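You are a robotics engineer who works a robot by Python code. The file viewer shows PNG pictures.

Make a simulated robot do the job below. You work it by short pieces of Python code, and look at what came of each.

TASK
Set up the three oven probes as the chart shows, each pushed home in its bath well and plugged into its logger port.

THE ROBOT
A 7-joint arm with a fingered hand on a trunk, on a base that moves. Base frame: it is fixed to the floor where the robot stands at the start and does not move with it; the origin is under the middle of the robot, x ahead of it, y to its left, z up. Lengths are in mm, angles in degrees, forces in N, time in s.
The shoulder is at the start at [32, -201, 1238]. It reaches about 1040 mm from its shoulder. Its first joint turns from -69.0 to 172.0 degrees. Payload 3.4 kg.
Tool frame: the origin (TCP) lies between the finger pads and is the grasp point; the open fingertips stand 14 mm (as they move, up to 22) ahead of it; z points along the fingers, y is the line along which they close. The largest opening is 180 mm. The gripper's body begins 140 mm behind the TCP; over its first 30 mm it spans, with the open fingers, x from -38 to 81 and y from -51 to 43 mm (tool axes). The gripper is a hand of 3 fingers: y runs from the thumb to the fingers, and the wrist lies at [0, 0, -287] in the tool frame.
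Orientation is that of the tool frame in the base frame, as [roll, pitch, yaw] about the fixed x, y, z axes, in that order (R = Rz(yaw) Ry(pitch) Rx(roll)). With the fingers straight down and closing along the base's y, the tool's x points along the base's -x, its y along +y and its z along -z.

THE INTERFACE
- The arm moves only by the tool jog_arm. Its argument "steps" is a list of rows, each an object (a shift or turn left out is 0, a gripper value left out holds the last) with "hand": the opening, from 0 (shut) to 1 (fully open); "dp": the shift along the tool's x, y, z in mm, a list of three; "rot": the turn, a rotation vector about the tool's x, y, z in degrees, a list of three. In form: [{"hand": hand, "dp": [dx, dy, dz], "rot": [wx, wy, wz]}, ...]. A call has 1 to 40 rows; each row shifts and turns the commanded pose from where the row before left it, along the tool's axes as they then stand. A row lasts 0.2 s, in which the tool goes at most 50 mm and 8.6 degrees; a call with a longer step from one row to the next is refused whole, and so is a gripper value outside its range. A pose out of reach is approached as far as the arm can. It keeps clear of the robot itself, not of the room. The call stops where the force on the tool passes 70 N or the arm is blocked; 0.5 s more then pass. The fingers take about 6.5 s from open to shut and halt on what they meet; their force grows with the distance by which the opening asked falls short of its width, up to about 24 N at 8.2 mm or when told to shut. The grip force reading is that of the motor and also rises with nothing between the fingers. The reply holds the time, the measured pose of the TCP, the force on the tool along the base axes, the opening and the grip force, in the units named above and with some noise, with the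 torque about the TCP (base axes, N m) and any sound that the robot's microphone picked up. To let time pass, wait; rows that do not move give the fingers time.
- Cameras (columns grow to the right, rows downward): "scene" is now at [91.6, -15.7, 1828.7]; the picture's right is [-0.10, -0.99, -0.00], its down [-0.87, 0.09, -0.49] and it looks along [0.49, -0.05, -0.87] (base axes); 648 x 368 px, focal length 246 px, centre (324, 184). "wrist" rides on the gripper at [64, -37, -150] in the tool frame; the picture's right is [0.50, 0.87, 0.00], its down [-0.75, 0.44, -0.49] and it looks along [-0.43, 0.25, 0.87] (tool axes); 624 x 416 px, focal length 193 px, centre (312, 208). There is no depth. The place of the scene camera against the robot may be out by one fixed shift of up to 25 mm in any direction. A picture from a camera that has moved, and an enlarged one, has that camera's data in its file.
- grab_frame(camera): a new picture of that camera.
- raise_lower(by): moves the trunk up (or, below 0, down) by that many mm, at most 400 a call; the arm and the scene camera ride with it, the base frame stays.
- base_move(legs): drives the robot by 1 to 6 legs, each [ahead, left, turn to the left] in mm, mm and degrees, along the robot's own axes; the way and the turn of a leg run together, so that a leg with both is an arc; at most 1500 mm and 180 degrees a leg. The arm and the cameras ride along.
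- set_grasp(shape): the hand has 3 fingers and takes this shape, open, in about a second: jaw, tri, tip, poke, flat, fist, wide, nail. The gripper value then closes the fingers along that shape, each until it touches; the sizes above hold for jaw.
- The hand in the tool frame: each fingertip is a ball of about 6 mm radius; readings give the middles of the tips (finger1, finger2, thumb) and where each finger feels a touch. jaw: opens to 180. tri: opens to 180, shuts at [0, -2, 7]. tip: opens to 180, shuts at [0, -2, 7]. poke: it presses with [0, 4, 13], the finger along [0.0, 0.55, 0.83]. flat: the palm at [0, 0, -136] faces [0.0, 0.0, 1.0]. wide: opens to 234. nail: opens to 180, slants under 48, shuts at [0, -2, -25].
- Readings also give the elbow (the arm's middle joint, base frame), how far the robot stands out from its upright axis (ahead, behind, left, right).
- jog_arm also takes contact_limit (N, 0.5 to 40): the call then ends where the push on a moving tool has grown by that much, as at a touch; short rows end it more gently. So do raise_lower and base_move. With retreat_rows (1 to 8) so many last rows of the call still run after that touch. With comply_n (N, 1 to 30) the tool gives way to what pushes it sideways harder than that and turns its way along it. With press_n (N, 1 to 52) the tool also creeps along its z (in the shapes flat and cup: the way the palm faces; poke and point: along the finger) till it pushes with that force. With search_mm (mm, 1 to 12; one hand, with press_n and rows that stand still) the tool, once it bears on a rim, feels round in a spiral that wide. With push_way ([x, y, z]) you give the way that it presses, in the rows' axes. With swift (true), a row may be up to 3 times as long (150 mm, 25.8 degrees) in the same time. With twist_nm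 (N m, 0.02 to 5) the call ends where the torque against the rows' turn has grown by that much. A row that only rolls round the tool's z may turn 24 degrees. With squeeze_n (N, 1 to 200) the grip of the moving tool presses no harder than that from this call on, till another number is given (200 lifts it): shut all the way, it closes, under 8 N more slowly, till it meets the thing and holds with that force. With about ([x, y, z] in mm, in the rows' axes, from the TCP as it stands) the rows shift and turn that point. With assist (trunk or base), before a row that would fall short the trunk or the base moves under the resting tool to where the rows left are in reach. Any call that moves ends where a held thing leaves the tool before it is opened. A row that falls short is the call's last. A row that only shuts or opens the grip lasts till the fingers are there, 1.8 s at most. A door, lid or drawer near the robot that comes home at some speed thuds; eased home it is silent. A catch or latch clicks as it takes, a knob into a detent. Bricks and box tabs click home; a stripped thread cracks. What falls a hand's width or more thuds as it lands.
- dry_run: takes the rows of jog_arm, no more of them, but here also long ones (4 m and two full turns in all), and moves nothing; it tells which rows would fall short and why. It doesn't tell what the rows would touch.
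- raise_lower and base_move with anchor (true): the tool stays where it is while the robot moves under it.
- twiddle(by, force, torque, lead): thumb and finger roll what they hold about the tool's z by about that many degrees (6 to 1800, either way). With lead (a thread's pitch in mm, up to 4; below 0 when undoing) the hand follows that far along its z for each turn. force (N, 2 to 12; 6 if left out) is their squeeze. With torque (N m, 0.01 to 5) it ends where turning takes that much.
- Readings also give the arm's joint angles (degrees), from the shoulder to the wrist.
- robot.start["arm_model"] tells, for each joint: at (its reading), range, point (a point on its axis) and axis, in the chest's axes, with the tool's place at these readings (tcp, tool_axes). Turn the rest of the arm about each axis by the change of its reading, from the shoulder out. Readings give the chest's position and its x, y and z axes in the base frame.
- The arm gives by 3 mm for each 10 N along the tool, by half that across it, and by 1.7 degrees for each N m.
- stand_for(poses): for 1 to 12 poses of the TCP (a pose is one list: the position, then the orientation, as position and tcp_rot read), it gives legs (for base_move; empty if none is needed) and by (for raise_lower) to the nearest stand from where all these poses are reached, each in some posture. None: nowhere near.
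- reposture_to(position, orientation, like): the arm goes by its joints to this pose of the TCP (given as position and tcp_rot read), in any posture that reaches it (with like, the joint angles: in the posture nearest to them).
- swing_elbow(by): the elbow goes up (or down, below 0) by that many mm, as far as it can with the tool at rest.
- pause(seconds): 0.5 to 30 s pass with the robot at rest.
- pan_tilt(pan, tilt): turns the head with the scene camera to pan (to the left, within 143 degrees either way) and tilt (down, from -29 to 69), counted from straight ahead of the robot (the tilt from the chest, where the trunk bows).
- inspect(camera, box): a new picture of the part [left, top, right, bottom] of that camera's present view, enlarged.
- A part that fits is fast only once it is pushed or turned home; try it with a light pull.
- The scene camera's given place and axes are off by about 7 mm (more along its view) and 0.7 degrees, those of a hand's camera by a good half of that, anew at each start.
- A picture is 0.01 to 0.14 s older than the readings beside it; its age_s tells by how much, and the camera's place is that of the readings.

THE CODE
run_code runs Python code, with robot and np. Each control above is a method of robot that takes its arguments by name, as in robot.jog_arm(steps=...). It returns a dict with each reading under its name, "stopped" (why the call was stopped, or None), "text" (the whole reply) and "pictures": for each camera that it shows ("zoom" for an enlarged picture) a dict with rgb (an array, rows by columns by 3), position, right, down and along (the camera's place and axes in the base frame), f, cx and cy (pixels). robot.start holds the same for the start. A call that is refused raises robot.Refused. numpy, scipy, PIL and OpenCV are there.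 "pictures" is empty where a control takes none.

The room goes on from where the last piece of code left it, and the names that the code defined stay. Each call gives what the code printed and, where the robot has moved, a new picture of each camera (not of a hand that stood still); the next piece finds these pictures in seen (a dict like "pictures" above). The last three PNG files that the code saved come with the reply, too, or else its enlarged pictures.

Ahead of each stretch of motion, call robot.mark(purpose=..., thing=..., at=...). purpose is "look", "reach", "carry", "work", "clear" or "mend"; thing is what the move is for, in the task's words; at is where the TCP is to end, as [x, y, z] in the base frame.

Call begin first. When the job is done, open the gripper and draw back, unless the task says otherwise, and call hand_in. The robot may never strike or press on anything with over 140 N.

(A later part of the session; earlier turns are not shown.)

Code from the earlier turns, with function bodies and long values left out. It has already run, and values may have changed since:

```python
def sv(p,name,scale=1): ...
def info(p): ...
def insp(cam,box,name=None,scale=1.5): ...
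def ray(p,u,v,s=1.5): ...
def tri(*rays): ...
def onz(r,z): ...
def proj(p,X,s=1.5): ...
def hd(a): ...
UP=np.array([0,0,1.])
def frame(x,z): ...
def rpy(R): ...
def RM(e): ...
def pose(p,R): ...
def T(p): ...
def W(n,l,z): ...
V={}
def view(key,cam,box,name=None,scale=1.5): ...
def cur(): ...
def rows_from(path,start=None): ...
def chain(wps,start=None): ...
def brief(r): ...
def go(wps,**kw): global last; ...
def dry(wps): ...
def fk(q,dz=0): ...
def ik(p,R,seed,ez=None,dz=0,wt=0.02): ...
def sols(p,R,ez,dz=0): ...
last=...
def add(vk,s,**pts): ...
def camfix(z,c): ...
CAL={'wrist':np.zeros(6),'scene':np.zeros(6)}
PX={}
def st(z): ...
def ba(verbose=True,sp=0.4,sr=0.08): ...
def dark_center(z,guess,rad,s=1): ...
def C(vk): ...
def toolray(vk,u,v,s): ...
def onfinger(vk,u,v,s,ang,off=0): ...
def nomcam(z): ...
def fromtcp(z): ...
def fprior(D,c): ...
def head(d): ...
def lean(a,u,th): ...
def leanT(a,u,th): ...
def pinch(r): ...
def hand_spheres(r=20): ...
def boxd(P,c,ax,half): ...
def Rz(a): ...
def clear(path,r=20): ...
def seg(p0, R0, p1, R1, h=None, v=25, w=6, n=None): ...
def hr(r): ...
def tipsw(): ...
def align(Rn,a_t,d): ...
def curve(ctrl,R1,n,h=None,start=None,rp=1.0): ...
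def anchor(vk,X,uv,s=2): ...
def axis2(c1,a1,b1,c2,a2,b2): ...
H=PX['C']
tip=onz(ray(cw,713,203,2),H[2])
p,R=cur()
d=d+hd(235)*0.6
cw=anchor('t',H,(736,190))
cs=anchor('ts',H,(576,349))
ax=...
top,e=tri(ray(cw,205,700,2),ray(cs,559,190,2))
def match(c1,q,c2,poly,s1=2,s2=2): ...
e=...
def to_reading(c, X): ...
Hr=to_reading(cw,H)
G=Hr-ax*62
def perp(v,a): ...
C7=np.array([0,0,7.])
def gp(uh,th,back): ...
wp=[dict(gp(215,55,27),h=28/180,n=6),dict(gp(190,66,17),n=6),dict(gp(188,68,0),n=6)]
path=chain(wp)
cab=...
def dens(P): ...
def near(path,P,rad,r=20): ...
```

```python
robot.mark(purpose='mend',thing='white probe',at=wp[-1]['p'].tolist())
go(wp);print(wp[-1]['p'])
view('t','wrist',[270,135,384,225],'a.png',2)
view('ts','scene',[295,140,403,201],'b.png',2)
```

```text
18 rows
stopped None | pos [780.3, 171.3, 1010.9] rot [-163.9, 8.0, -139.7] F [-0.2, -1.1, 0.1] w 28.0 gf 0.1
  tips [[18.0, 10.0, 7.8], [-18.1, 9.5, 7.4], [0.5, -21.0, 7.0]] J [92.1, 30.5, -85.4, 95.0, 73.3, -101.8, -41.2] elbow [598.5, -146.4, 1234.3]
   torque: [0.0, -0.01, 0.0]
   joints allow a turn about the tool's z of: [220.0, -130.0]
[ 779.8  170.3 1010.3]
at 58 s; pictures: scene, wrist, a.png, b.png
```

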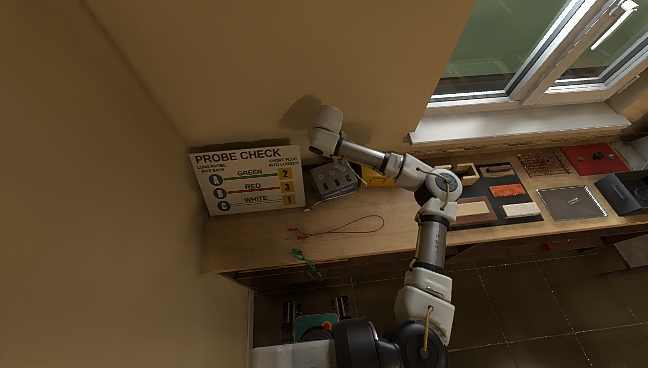

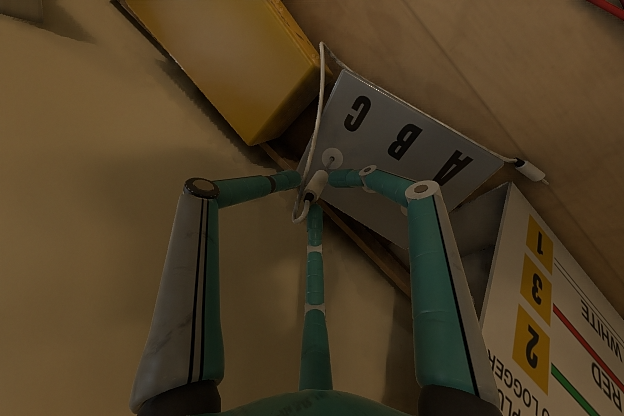

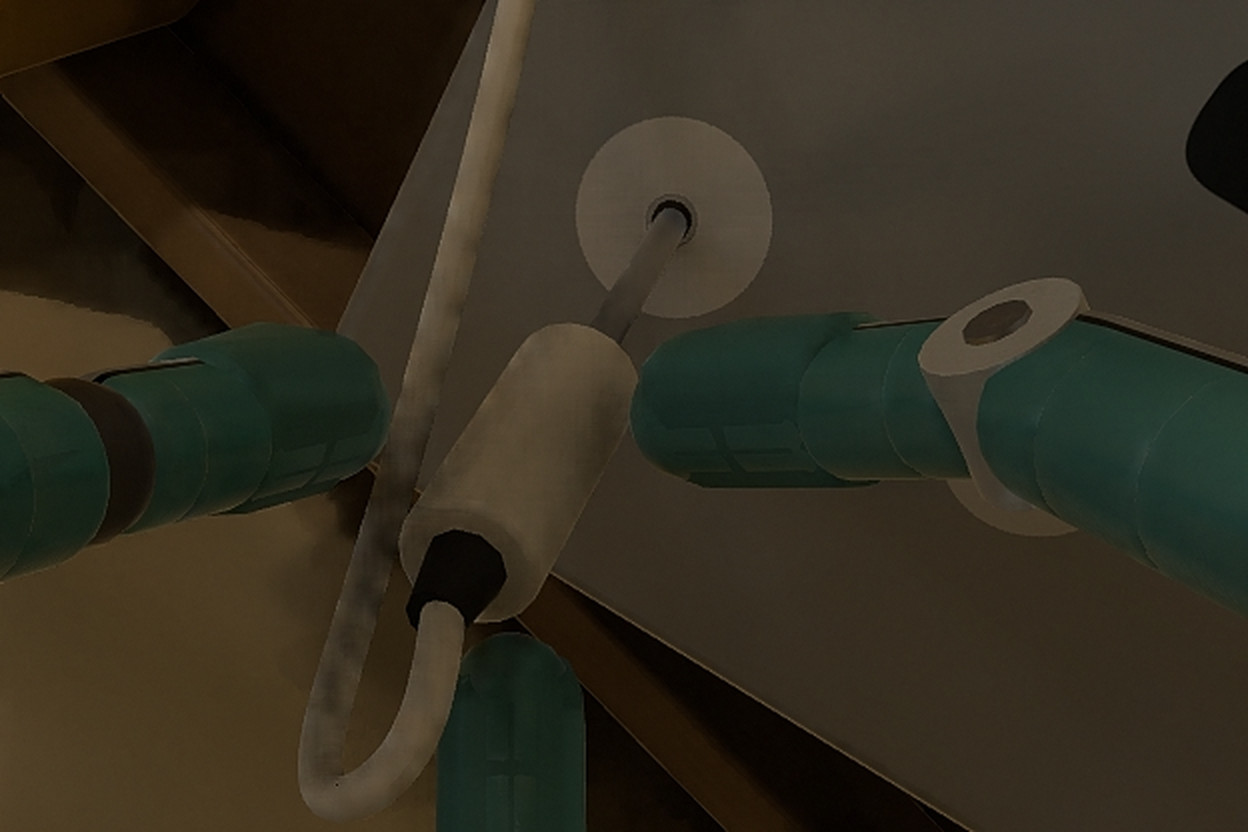

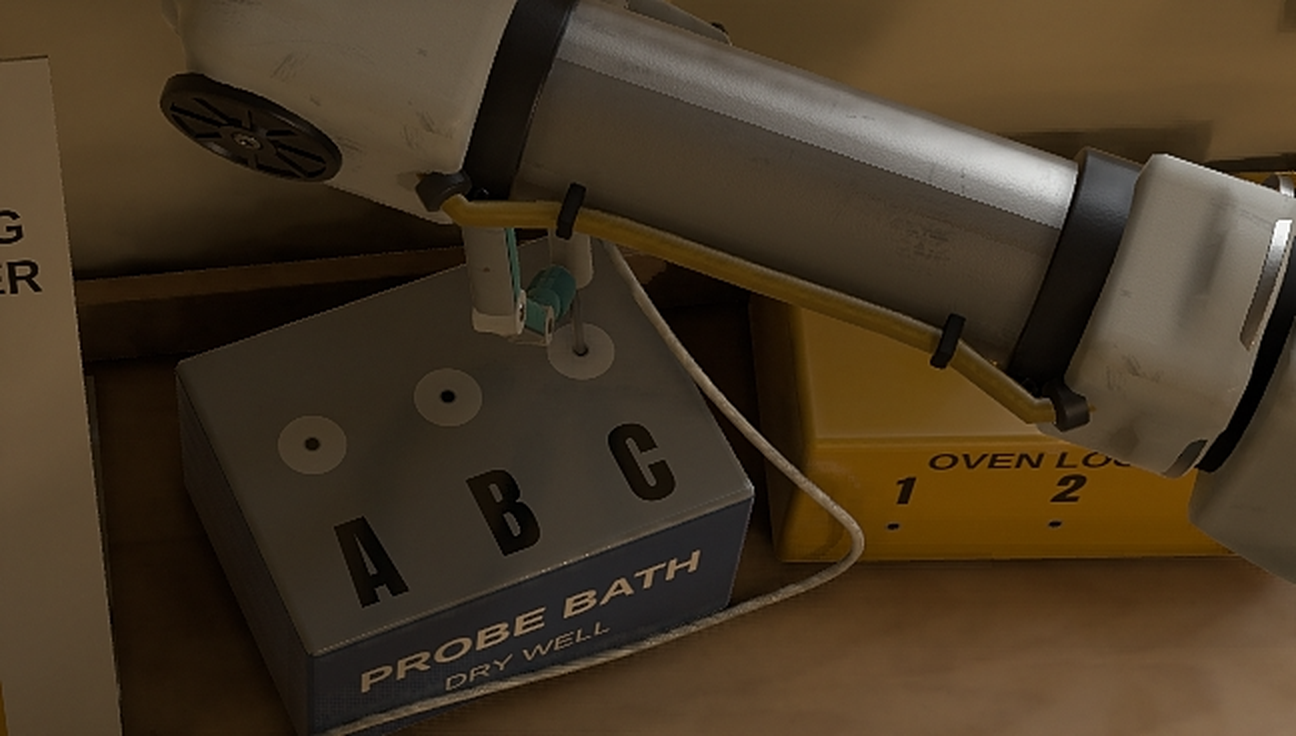

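```python
cw2=anchor('t',H,(672,220));Hr2=to_reading(cw2,H);print(Hr2-H)
p,R=cur()
go([dict(p=p,R=R,h=8/180,n=5)],squeeze_n=4)
print(last.get('touch'))
tt=last.get('touch')
if tt and all(isinstance(t,(list,tuple)) for t in tt):
    p,R=cur();c=np.mean(last['fingertips'],0);g=p+R@c;a_t=R.T@(Hr2-g);dist=np.linalg.norm(a_t);a_t/=dist
    R1=align(R,a_t,-UP);p1=Hr2+UP*dist-R1@c
    robot.mark(purpose='work',thing='white probe',at=(p1-UP*38).tolist())
    go([dict(p=p1-UP*0.5,R=R1,n=6),dict(p=p1-UP*30,v=3)],contact_limit=3)
    print([T(x-Hr2) for x in tipsw()])
view('t','wrist',[270,135,384,225],'a.png',2)
view('ts','scene',[295,140,403,201],'b.png',2)
```

```text
[ 1.  -0.4 -0.1]
5 rows
stopped None | pos [780.3, 171.0, 1010.8] rot [-163.9, 8.0, -139.7] F [-0.8, -0.3, 0.2] w 12.3 gf 3.1
  tips [[12.1, 7.2, 7.5], [-9.1, 6.4, 7.5], [-0.5, -12.0, 6.7]] J [92.1, 30.5, -85.4, 95.0, 73.4, -101.8, -41.2] elbow [598.5, -146.4, 1234.3]
   mean force: [-0.24, -0.17, -0.11]
   torque: [0.02, 0.02, -0.04]
   touch: [[9.2, 4.6, 8.6], [-5.0, 2.8, 6.1], [0.2, -7.6, 6.0]]
   joints allow a turn about the tool's z of: [220.0, -130.0]
[[9.2, 4.6, 8.6], [-5.0, 2.8, 6.1], [0.2, -7.6, 6.0]]
16 rows
stopped stopped in row 15: the force on the tool changed by as much as was asked; the commanded pose now lies on the row's line, as far along as the tool got | pos [773.4, 156.7, 992.3] rot [-169.9, 19.4, -141.1] F [-0.7, 0.2, 1.5] w 11.0 gf 3.3
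  tips [[10.8, 7.5, 8.9], [-10.0, 5.3, 6.4], [-0.5, -12.0, 6.7]] J [86.6, 41.3, -83.1, 109.5, 65.2, -91.7, -34.7] elbow [593.3, -216.6, 1209.2]
   torque: [0.01, 0.0, -0.04]
   touch: [[8.0, 4.6, 8.5], [-5.7, 2.3, 6.2], [-0.6, -7.3, 6.2]]
   joints allow a turn about the tool's z of: [220.0, -140.0]
   stopped in row 15: the force on the tool changed by as much as was asked; the commanded pose now lies on the row's line, as far along as the tool got
[array([-10.5,   4.8,  35. ]), array([ 8.1,  7.2, 44.6]), array([  2.2, -11.6,  44. ])]
at 63 s; pictures: scene, wrist, a.png, b.png
```

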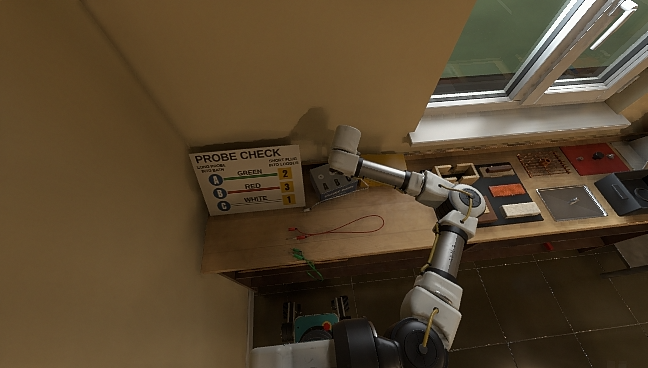

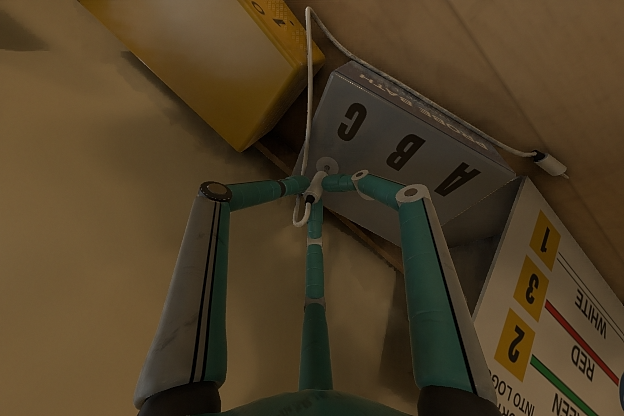

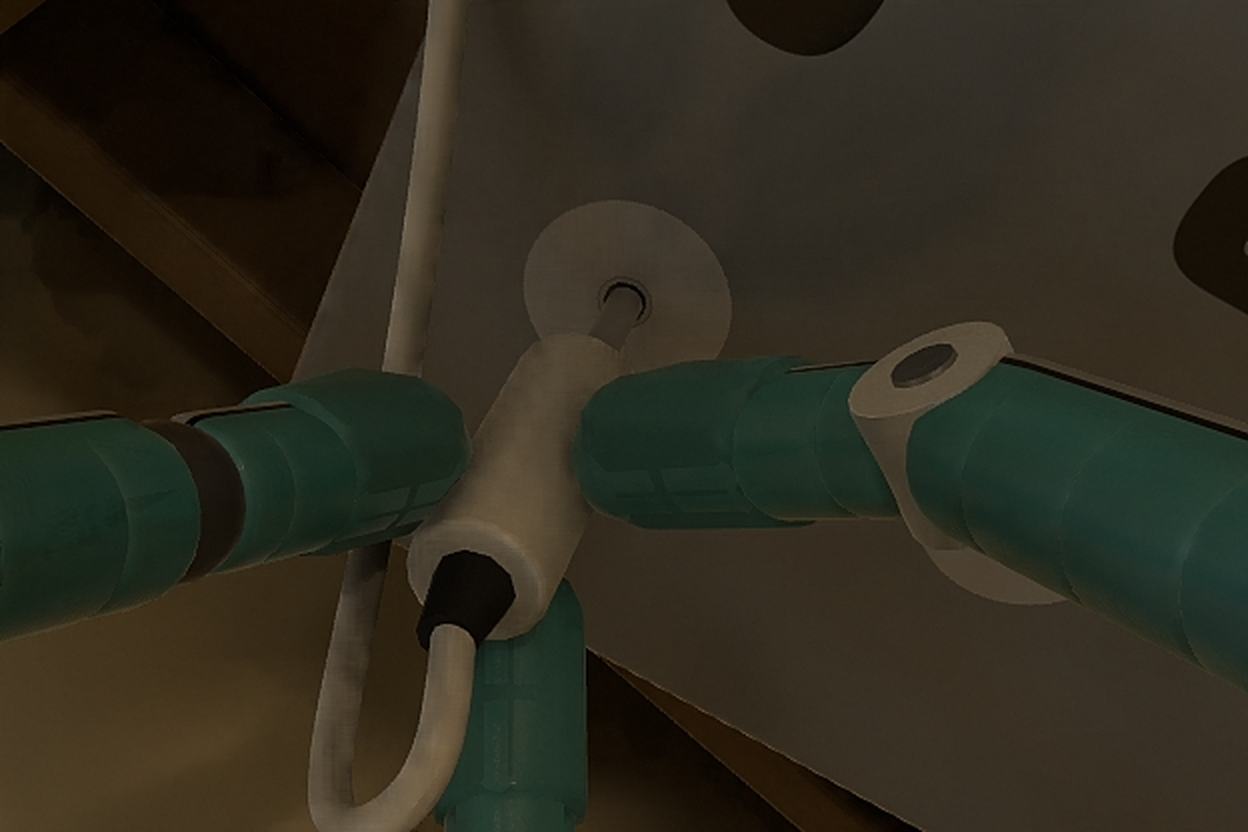

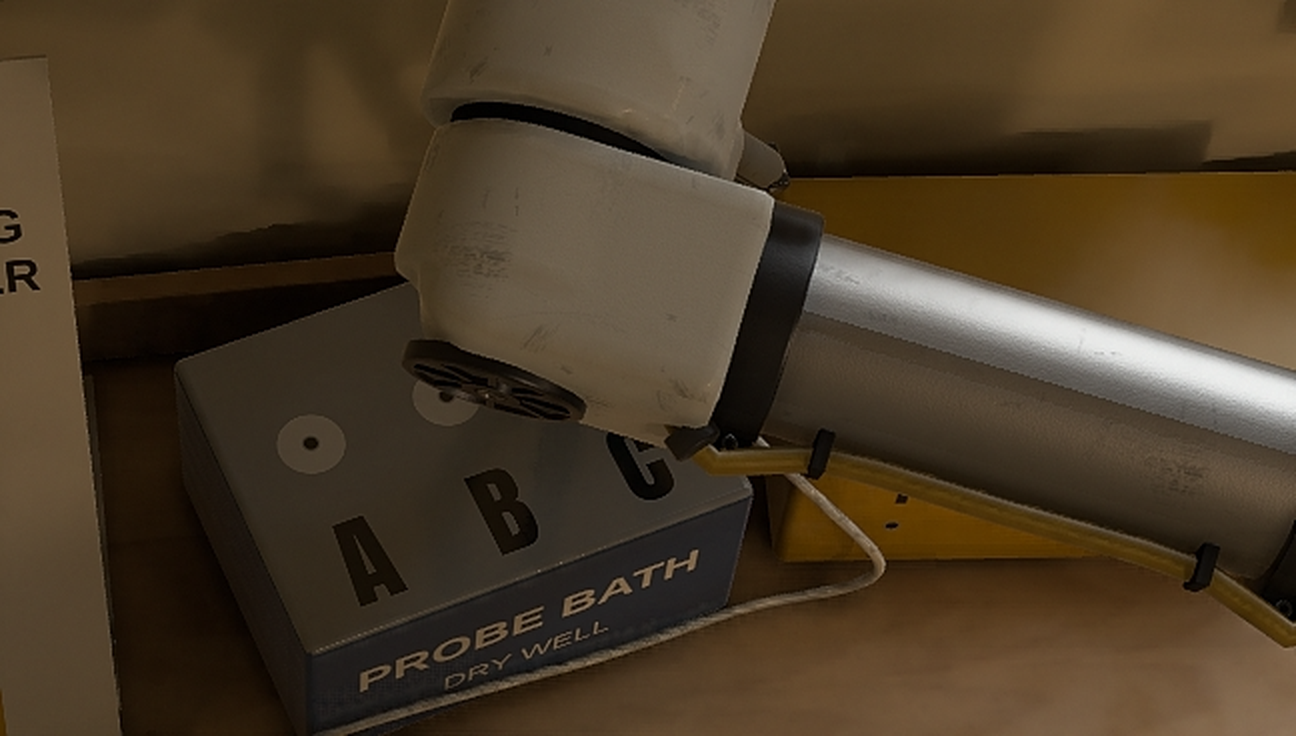

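```python
def along(c,uv,X,a,s=2):
    o,d=ray(c,*uv,s);A=np.column_stack([a,-d]);t=np.linalg.lstsq(A,o-X,rcond=None)[0];return round(t[0],1),T(o+d*t[1]-X-a*t[0])
cw=anchor('t',H,(624,301));print('back',along(cw,(475,580),H,UP),'front',along(cw,(580,385),H,UP))
p,R=cur()
go([dict(p=p,R=R,h=4/180,n=2),dict(p=p-UP*22,v=1.5)],squeeze_n=8,contact_limit=10)
print([T(x-Hr2) for x in tipsw()])
view('t','wrist',[270,135,384,225],'a.png',2)
```

```text
back (np.float64(53.1), array([-0. ,  0.1,  0. ])) front (np.float64(18.3), array([-0. ,  0.1,  0. ]))
17 rows
stopped None | pos [773.2, 155.9, 973.5] rot [-169.8, 19.6, -141.1] F [-0.8, 0.9, 5.6] w 12.7 gf 7.6
  tips [[9.1, 8.2, 6.7], [-10.1, 3.2, 7.6], [-0.6, -11.0, 6.7]] J [84.8, 41.6, -83.9, 109.5, 63.2, -90.1, -34.4] elbow [589.2, -218.7, 1202.4]
   torque: [0.01, 0.07, -0.02]
   touch: [[6.7, 5.7, 8.5], [-6.5, 1.7, 6.0], [-0.1, -6.7, 5.8]]
   joints allow a turn about the tool's z of: [230.0, -140.0]
[array([-10.3,   5.5,  18.6]), array([ 8.4,  4.4, 25.1]), array([  1.6, -11.3,  25.1])]
at 67 s; pictures: scene, wrist, a.png
```

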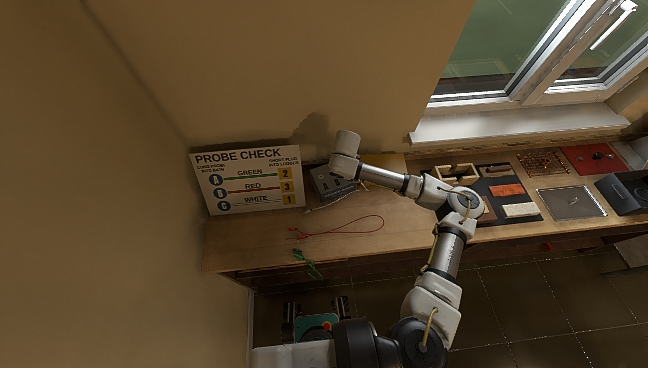

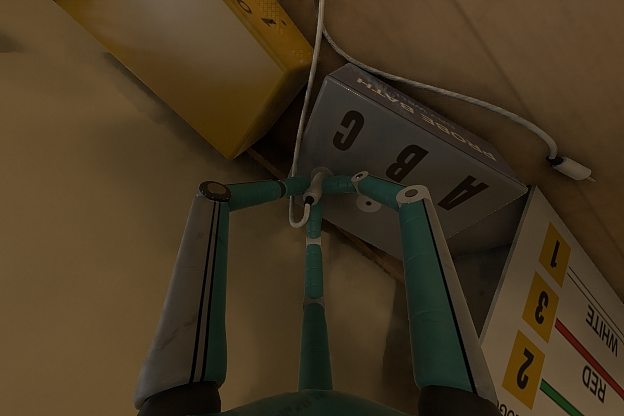

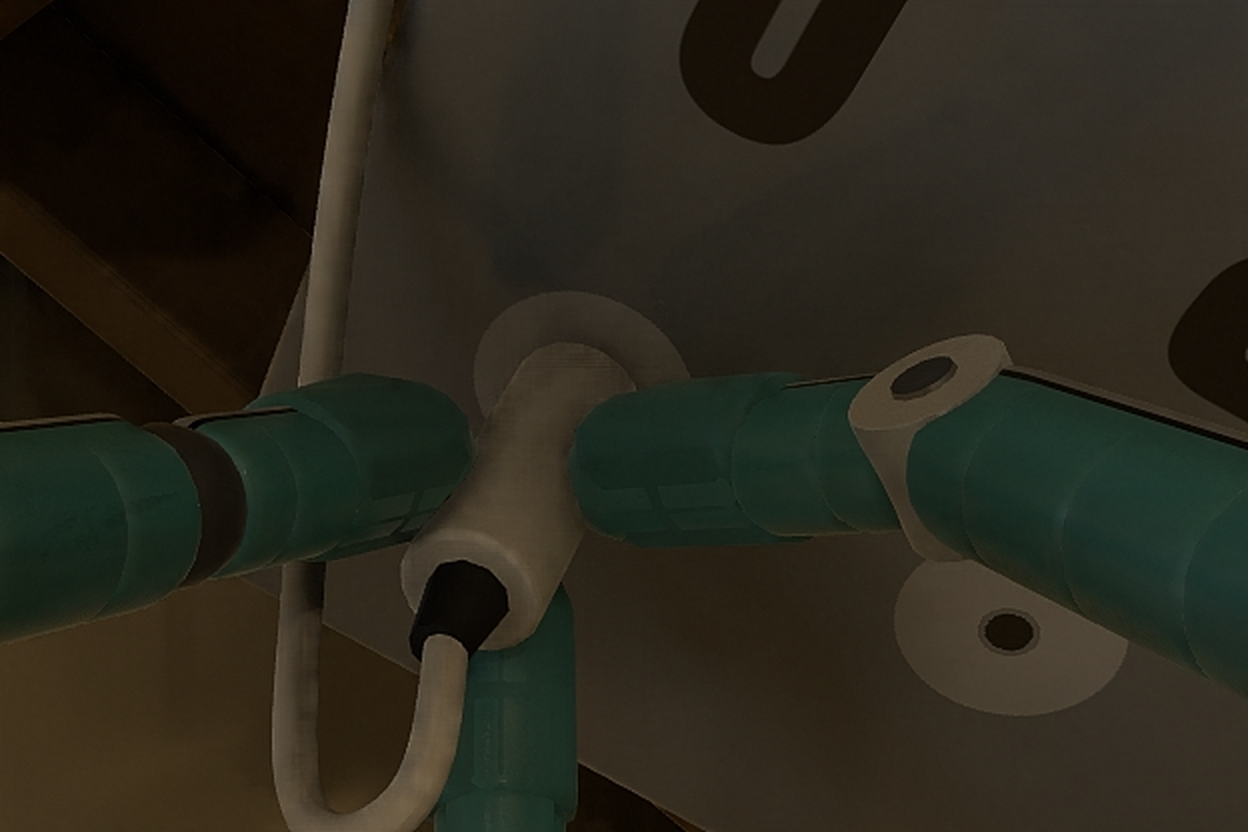

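```python
cw=anchor('t',PX['B'],(1009,632));print(proj(cw,H,2),'back',along(cw,(468,590),H,UP))
p,R=cur()
go([dict(p=p-UP*4,R=R,v=1)],contact_limit=6)
view('t','wrist',[270,135,384,225],'a.png',2)
p,R=cur()
go([dict(p=p+UP*8,R=R,v=1.5),dict(p=p+UP*8,n=2)])
view('t2','wrist',[270,135,384,225],'b.png',2)
```

```text
[581.4 397.4] back (np.float64(34.5), array([ 0.3, -0.9,  0. ]))
4 rows
stopped None | pos [773.2, 156.4, 970.9] rot [-169.8, 19.7, -141.1] F [-1.6, 0.2, 8.5] w 12.8 gf 8.2
  tips [[9.1, 8.2, 6.7], [-9.2, 3.7, 6.5], [-0.6, -11.0, 6.7]] J [84.5, 41.6, -84.0, 109.5, 62.8, -89.9, -34.3] elbow [591.9, -219.4, 1200.3]
   torque: [-0.01, 0.0, -0.03]
   touch: [[6.9, 4.9, 8.7], [-5.3, 1.9, 6.2], [0.1, -6.8, 6.2]]
   joints allow a turn about the tool's z of: [230.0, -140.0]
   heard: snap
8 rows
stopped None | pos [772.8, 156.9, 973.7] rot [-169.9, 19.3, -141.3] F [0.0, -0.4, 0.3] w 10.6 gf 5.9
  tips [[9.9, 7.5, 6.9], [-8.7, 5.4, 7.4], [-0.6, -11.0, 6.7]] J [84.9, 41.5, -83.7, 109.6, 63.4, -90.5, -34.3] elbow [593.4, -217.9, 1202.6]
   mean force: [-0.66, 0.35, -0.29]
   torque: [0.01, 0.02, -0.01]
   touch: [[7.5, 5.8, 9.3], [-6.5, 3.2, 5.3], [-0.2, -7.0, 6.1]]
   joints allow a turn about the tool's z of: [220.0, -140.0]
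at 70 s; pictures: scene, wrist, a.png, b.png
```

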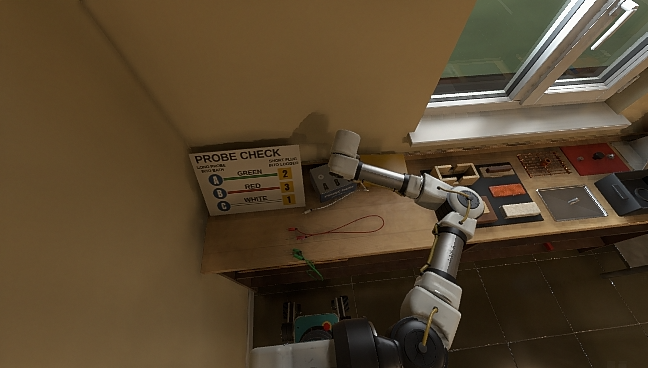

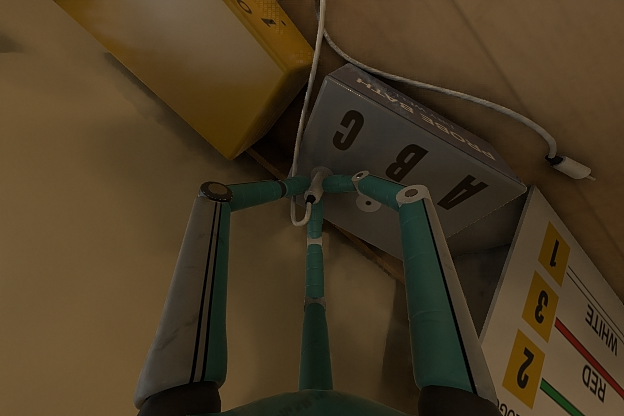

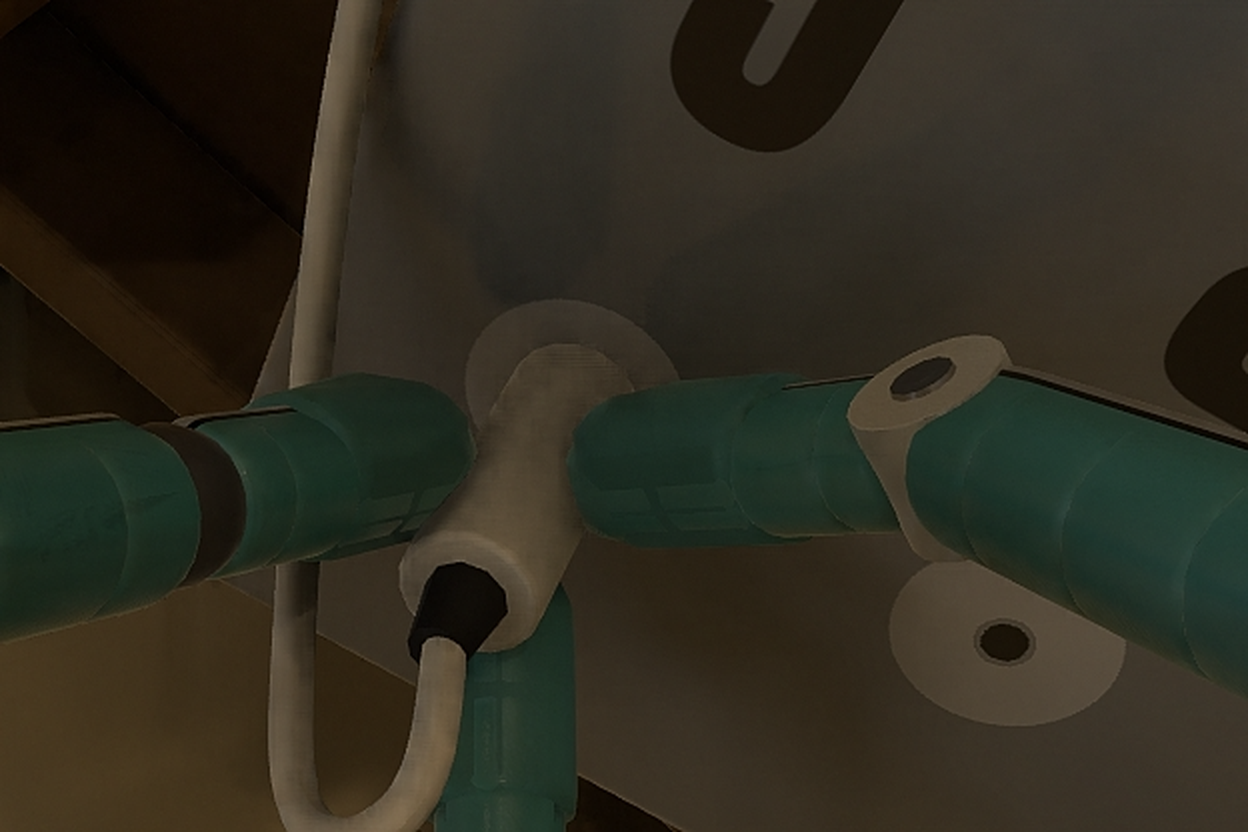

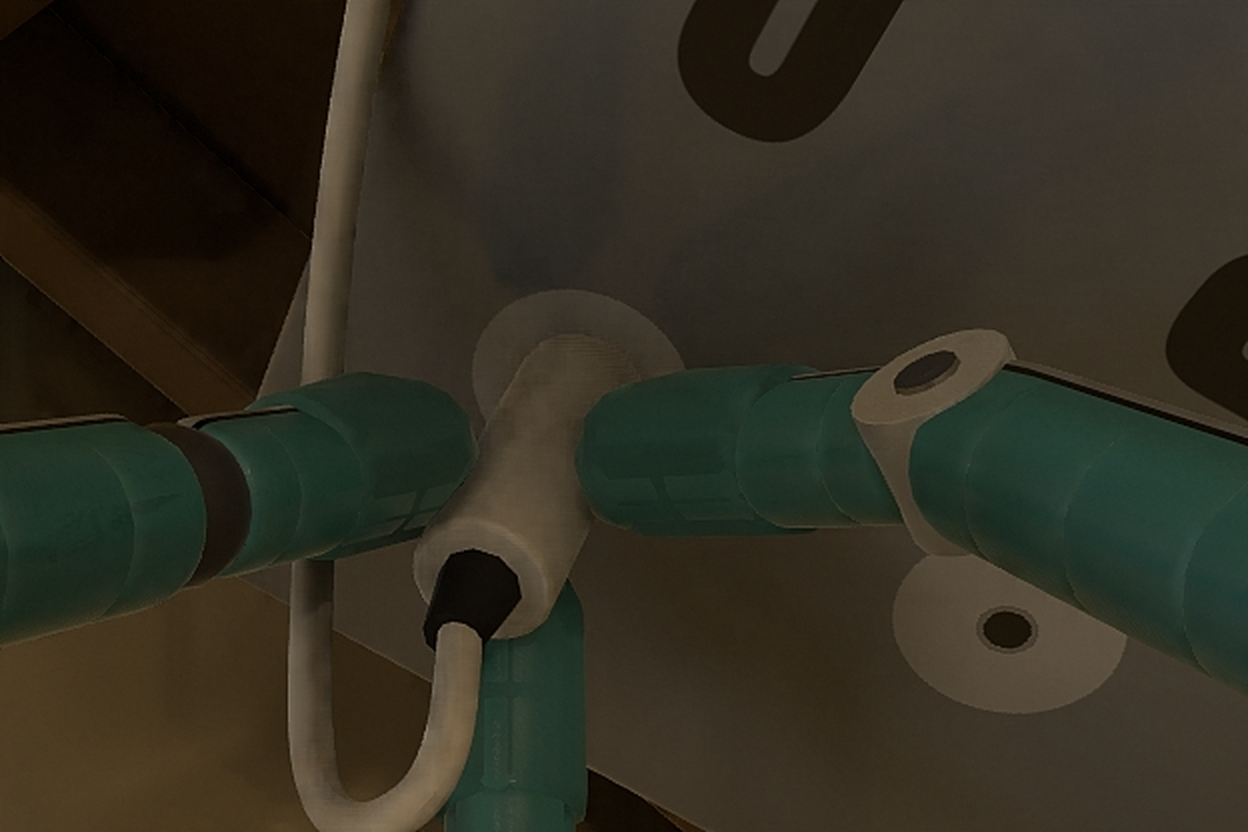

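```python
p,R=cur()
go([dict(p=p+UP*2.5,R=R,n=2),dict(p=p+UP*2.5,n=2)])
robot.mark(purpose='clear',thing='white probe',at=(p+hd(188)*45+UP*20).tolist())
p,R=cur()
go([dict(p=p,R=R,h=27/180,n=3),dict(p=p+hd(188)*50+UP*15,v=10)],squeeze_n=2.5)
view('t','wrist',[280,60,624,290],'a.png',2)
view('ts','scene',[275,175,383,236],'b.png',2)
```

```text
4 rows
stopped None | pos [773.6, 154.8, 977.0] rot [-170.0, 19.3, -141.3] F [-0.2, 0.8, -0.2] w 10.4 gf 6.2
  tips [[9.6, 8.1, 8.0], [-9.0, 6.7, 6.7], [-0.6, -11.0, 6.7]] J [85.0, 41.7, -83.4, 109.7, 63.8, -90.6, -34.5] elbow [587.8, -219.1, 1202.6]
   mean force: [-0.53, 1.1, -0.07]
   torque: [-0.02, 0.06, -0.03]
   touch: [[8.2, 5.9, 8.7], [-4.9, 3.2, 6.1], [0.6, -5.7, 6.7]]
   joints allow a turn about the tool's z of: [220.0, -140.0]
9 rows
stopped None | pos [725.2, 149.4, 992.3] rot [-170.0, 19.3, -141.3] F [0.1, 1.2, -0.4] w 27.6 gf 0.1
  tips [[16.7, 10.3, 7.0], [-17.3, 10.2, 7.3], [-0.1, -19.9, 6.6]] J [85.4, 43.3, -82.1, 118.7, 65.1, -95.0, -28.3] elbow [585.8, -231.2, 1209.9]
   torque: [0.02, -0.02, 0.02]
   joints allow a turn about the tool's z of: [210.0, -150.0]
at 76 s; pictures: scene, wrist, a.png, b.png
```

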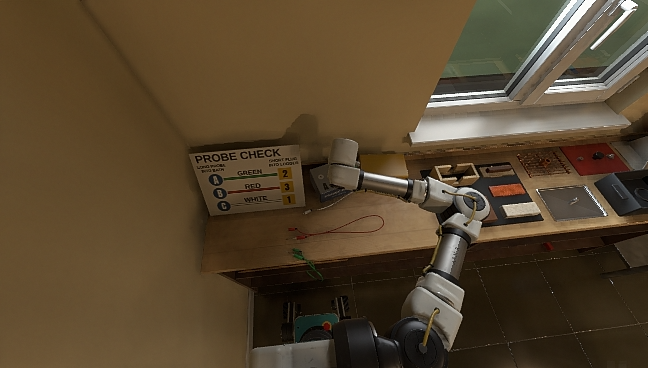

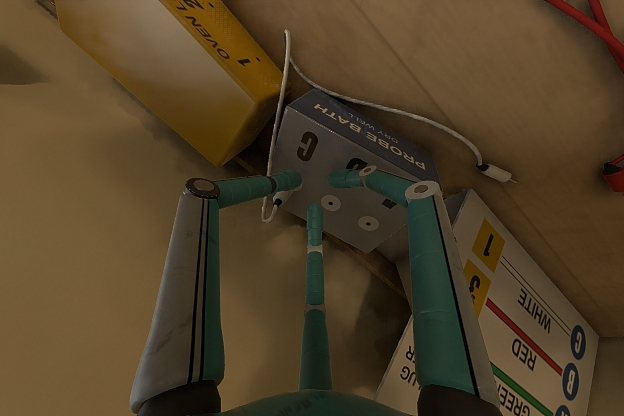

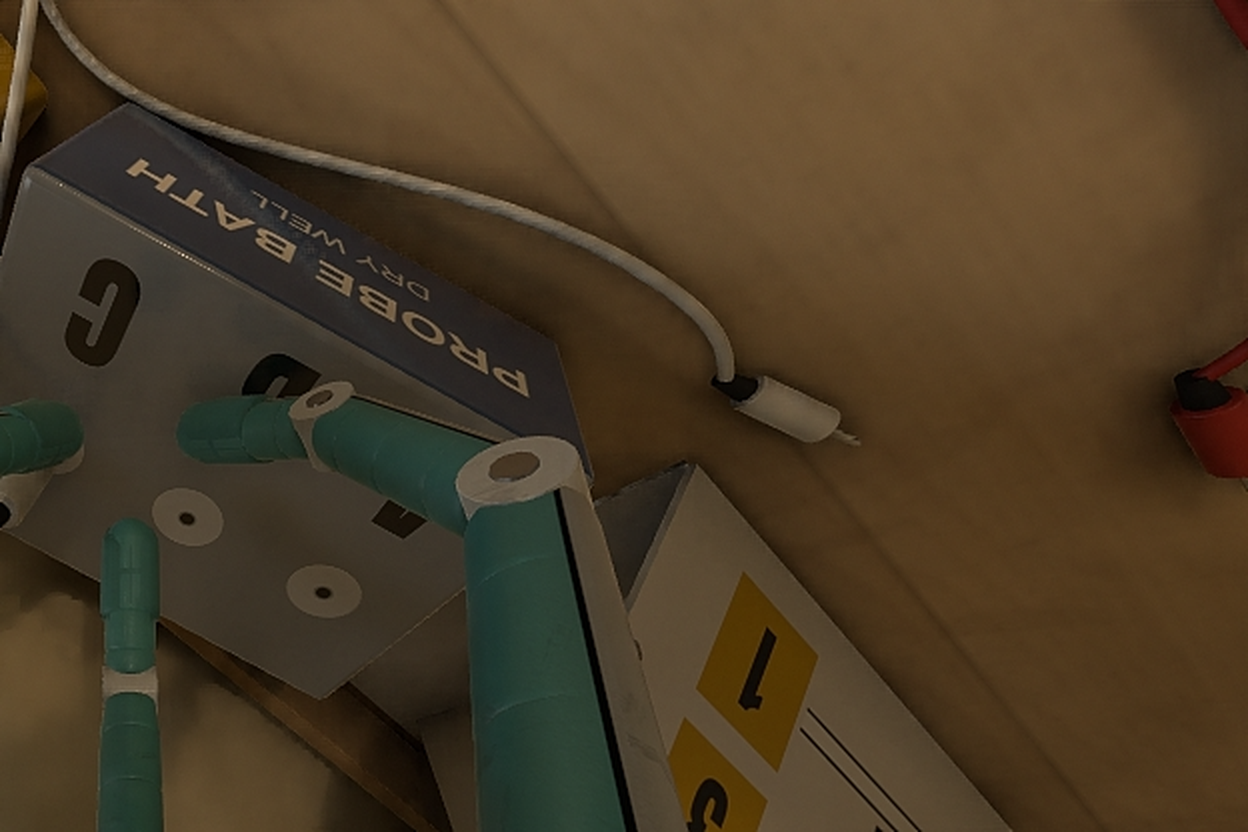

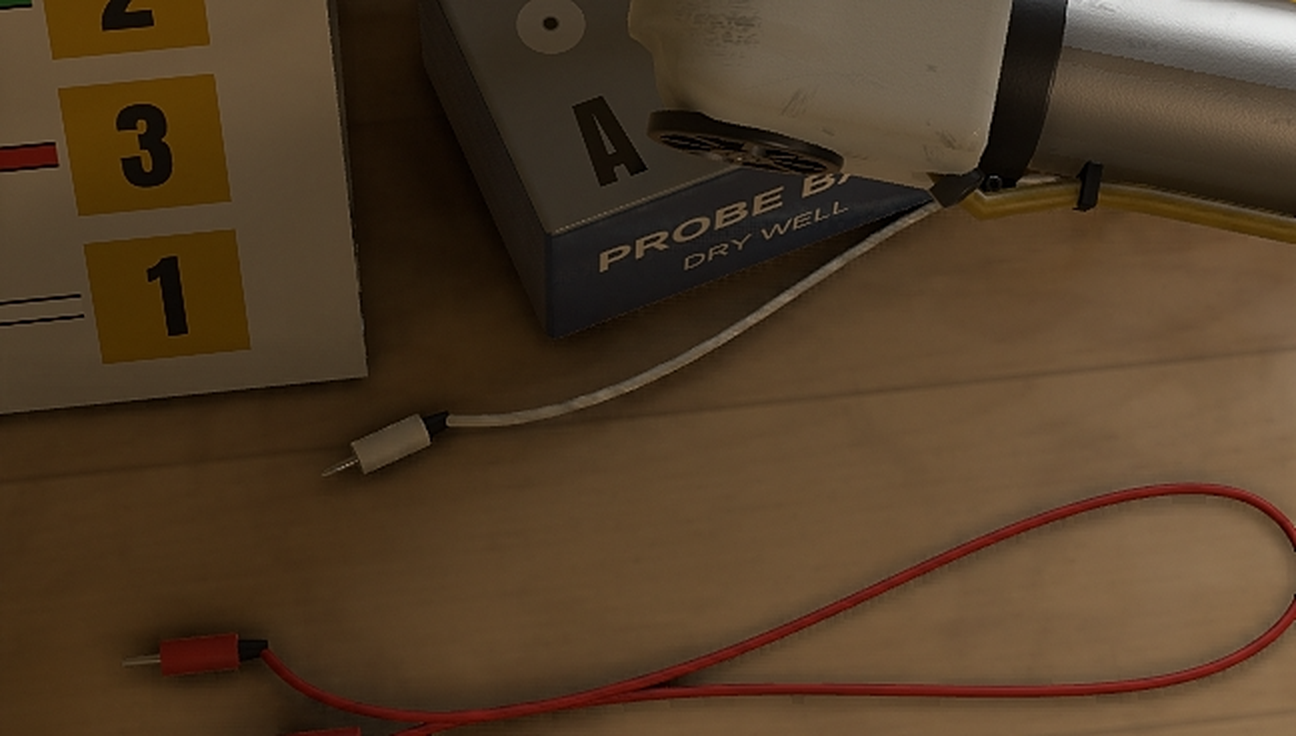

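```python
view('t','wrist',[245,165,349,234],'a.png',2)
b=dark_center(V['t'],proj(C('t'),PX['B'],2),50,2);print(b)
cw=anchor('t',PX['B'],b)
for h in (0,5,34,39,44,49): print(h,proj(cw,H+UP*h,2))
```

```text
(np.float64(1028.8387096774193), np.float64(463.505376344086))
0 [569.6 214.7]
5 [549.9 242.5]
34 [422.6 421.9]
39 [398.  456.5]
44 [372.6 492.4]
49 [346.3 529.5]
at 76 s; pictures: a.png
```

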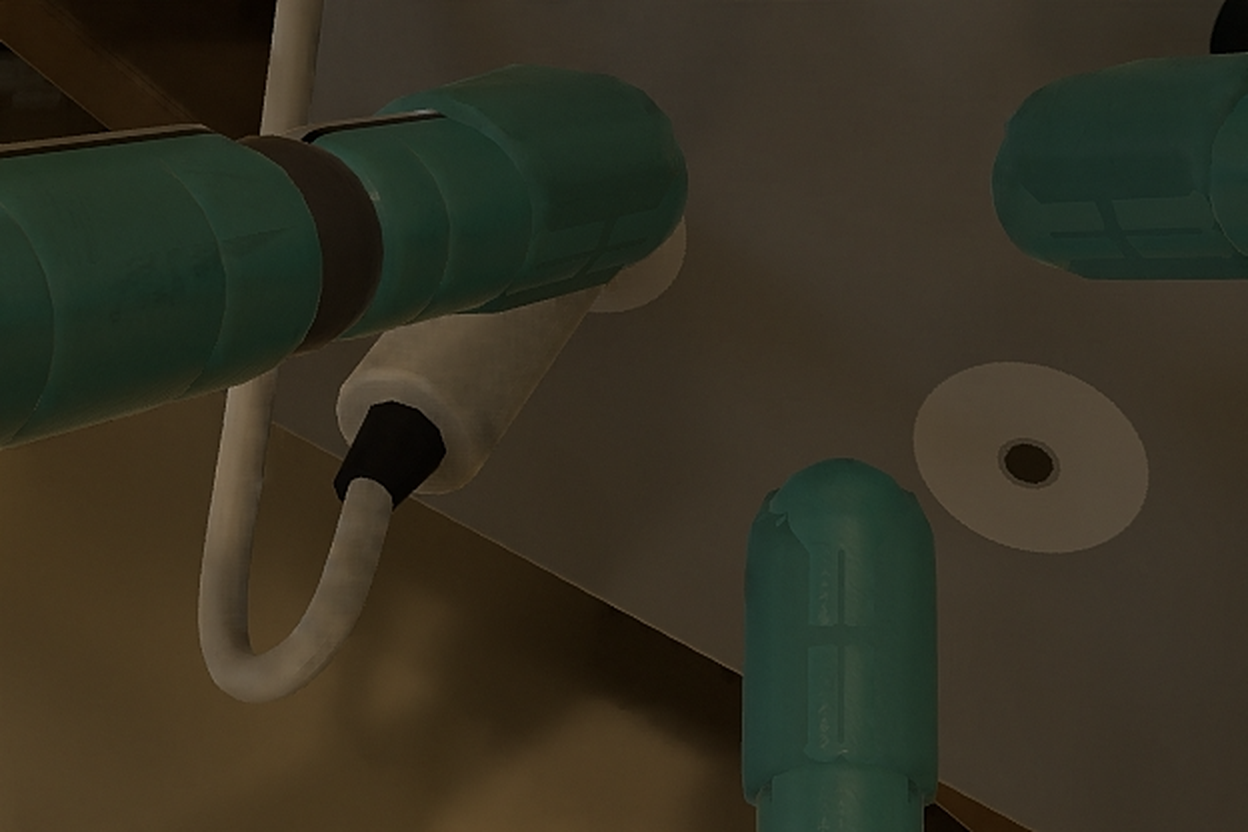

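```python
print('now',along(cw,(405,432),H,UP),'after unloading',along(anchor('t2',PX['B'],(1007,629)),(484,578),H,UP))
p,R=cur();pg=Hr2+UP*26-R@C7
robot.mark(purpose='mend',thing='white probe',at=pg.tolist())
go([dict(p=pg+hd(188)*15,R=R,v=12),dict(p=pg,n=3),dict(p=pg,h=4/180,n=5)],squeeze_n=8)
def step(d,n=1,hold=2,**kw):
    global last
    R=cur()[1];rows=[{'dp':(R.T@np.array(d)/n).tolist()} for i in range(n)]+[{} for i in range(hold)]
    last=robot.jog_arm(steps=rows,**kw)
    print(T(last['position']),'F',last.get('mean force',last['contact_force']),'gf',last['grip_force'],'w',last['grip_width'],last.get('heard'),last['stopped'])
    return np.array(last.get('mean force',last['contact_force']))
view('t','wrist',[270,135,384,225],'a.png',2)
step(-UP*14,n=12,hold=0,contact_limit=12)
view('t2','wrist',[270,135,384,225],'b.png',2)
```

```text
now (np.float64(36.2), array([ 0.1, -0.7,  0. ])) after unloading (np.float64(32.6), array([-0. ,  0.1,  0. ]))
12 rows
stopped None | pos [771.3, 156.8, 975.5] rot [-170.0, 19.3, -141.3] F [0.1, -0.7, -0.4] w 14.0 gf 6.1
  tips [[8.6, 5.8, 6.5], [-9.5, 5.9, 7.3], [-0.2, -13.3, 5.3]] J [85.2, 41.4, -83.7, 109.6, 63.9, -90.6, -34.3] elbow [592.9, -216.0, 1203.1]
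   mean force: [-0.68, 0.04, -0.02]
   torque: [0.03, 0.03, 0.0]
   touch: [[7.0, 2.7, 9.1], [-5.9, 2.2, 6.0], [-1.6, -9.0, 6.4]]
   joints allow a turn about the tool's z of: [220.0, -140.0]
[ 761.9 -201.8  972.2] F [-1.4, -1.0, 3.1] gf 8.0 w 14.0 None stopped in row 12: the force on the tool changed by as much as was asked; the commanded pose now lies on the row's line, as far along as the tool got
at 83 s; pictures: scene, wrist, a.png, b.png
```

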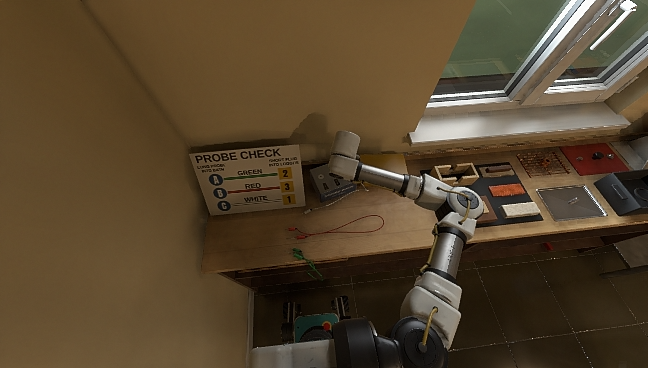

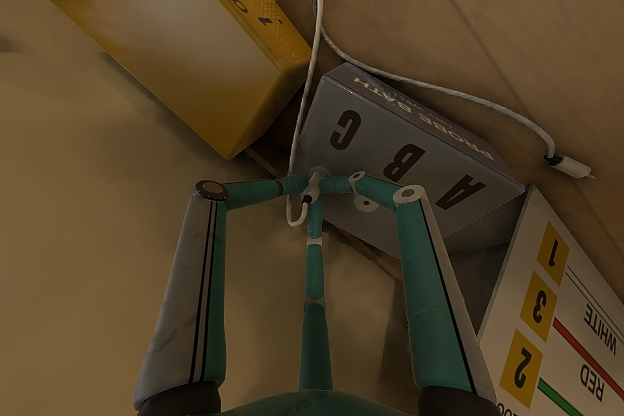

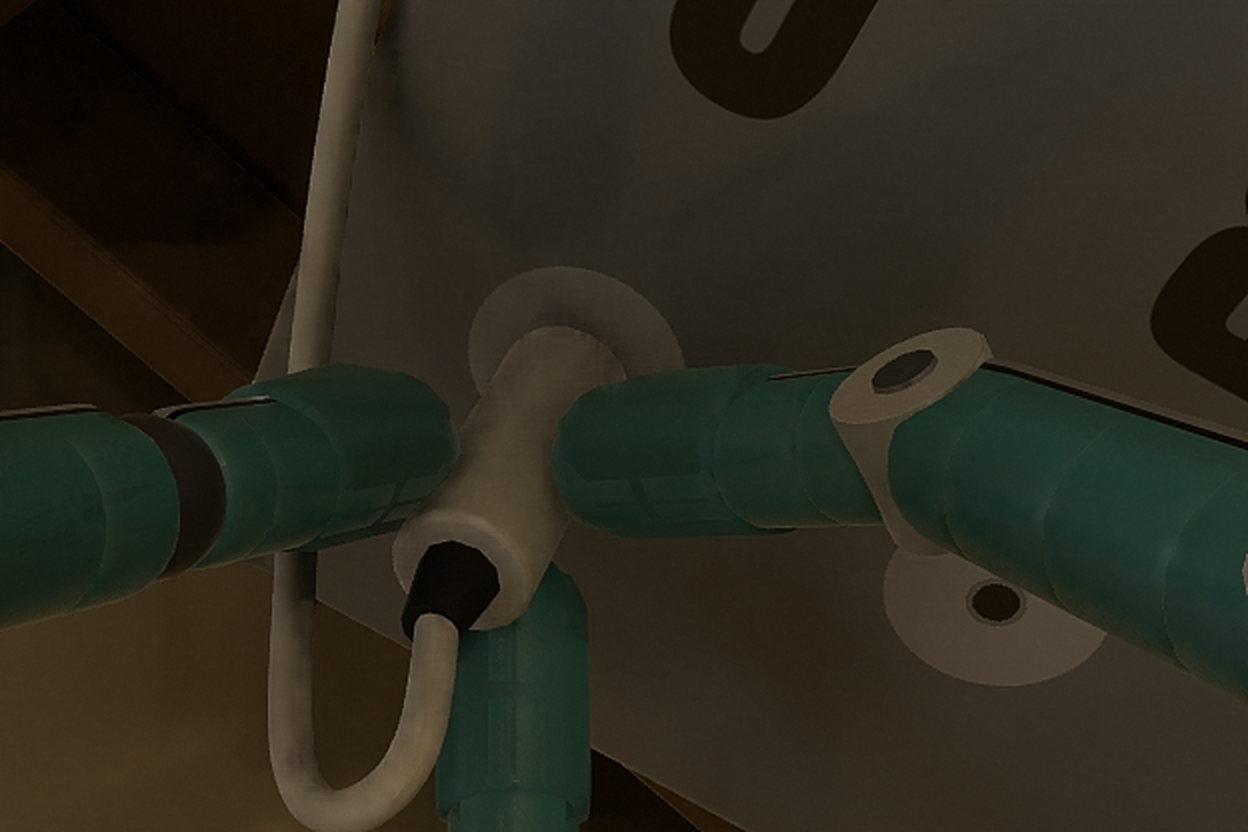

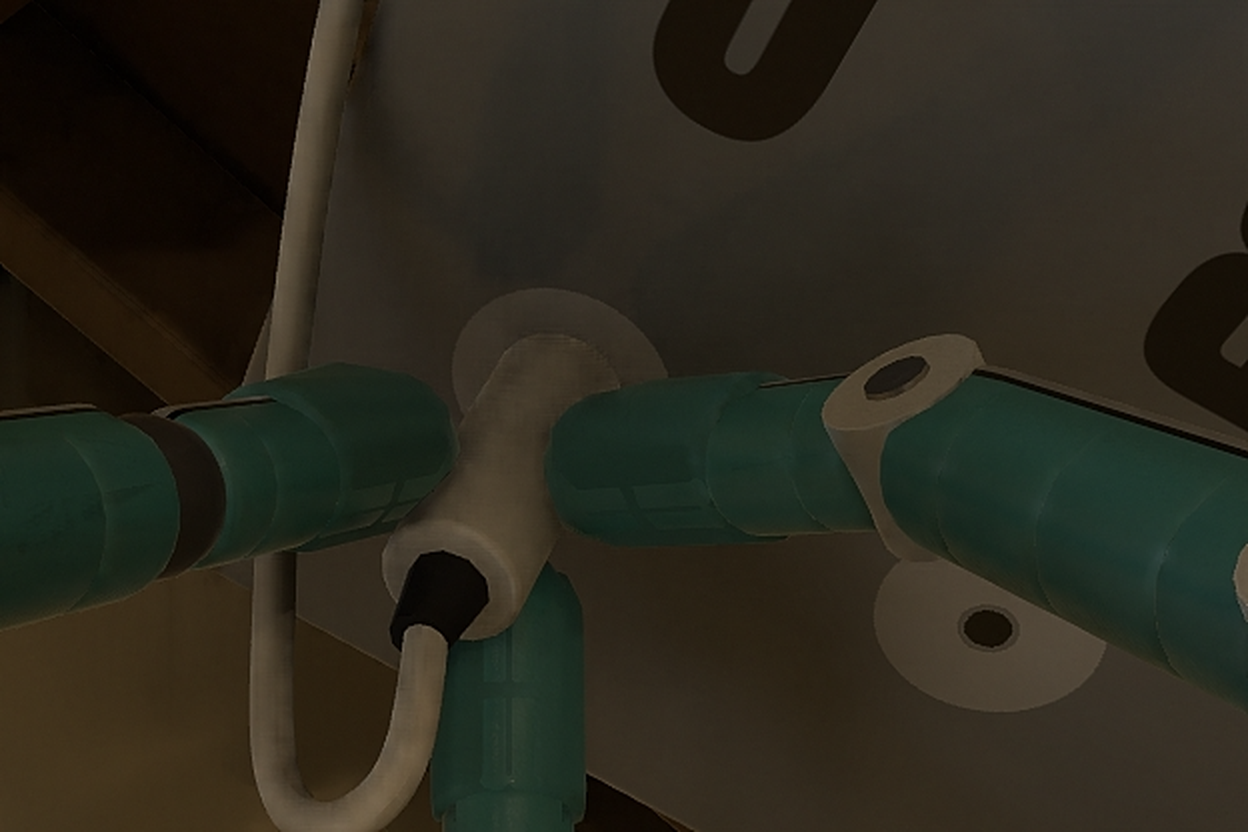

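```python
print([k for k in last.keys()]);print(last['text'][-400:])
print('before',along(anchor('t',PX['B'],(996,602)),(461,569),H,UP),'after',along(anchor('t2',PX['B'],(988,628)),(452,579),H,UP))
for i in range(5):
    F=step(UP*1.0,hold=3)
    if F[2]<-1.2 or last['position'][2]>975.5: break
view('t','wrist',[270,135,384,225],'a.png',2)
```

```text
['stopped', 'text', 'clock', 'position', 'tcp_rot', 'contact_force', 'torque', 'grip_width', 'grip_force', 'shape', 'fingertips', 'touch', 'joint angles', 'elbow', "joints allow a turn about the tool's z of", 'trunk travel left (down, up)', 'robot x, y, heading', 'stands out', 'chest position', 'chest axes', 'head pan, tilt', 'stopped in row 12', 'pictures']
0, 197.0]
robot x, y, heading: [99.8, 20.6, 25.7]
stands out: [697.0, 281.0, 264.0, 508.0]
chest position: [112.0, 24.3, 1239.8]
chest axes: [[0.8993, 0.4353, -0.0413], [-0.4356, 0.9001, 0.0036], [0.0388, 0.0148, 0.9991]]
head pan, tilt: [-5.7, 60.3]
stopped in row 12: the force on the tool changed by as much as was asked; the commanded pose now lies on the row's line, as far along as the tool got
before (np.float64(36.4), array([ 0.2, -0.8, -0. ])) after (np.float64(32.9), array([ 0.1, -0.4,  0. ]))
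[ 761.7 -202.   972.3] F [-1.75, 0.61, 2.7] gf 8.2 w 13.9 None None
[ 761.3 -202.3  973.7] F [-0.62, 1.32, 1.18] gf 8.2 w 13.0 None None
[ 761.2 -202.6  974. ] F [-1.13, 2.12, -0.06] gf 8.1 w 12.6 None None
[ 761.9 -203.3  973.7] F [-1.09, 1.19, -0.2] gf 5.8 w 12.5 None None
[ 761.1 -202.1  974.7] F [-1.18, 0.7, 0.03] gf 5.8 w 12.6 None None
at 88 s; pictures: scene, wrist, a.png
```

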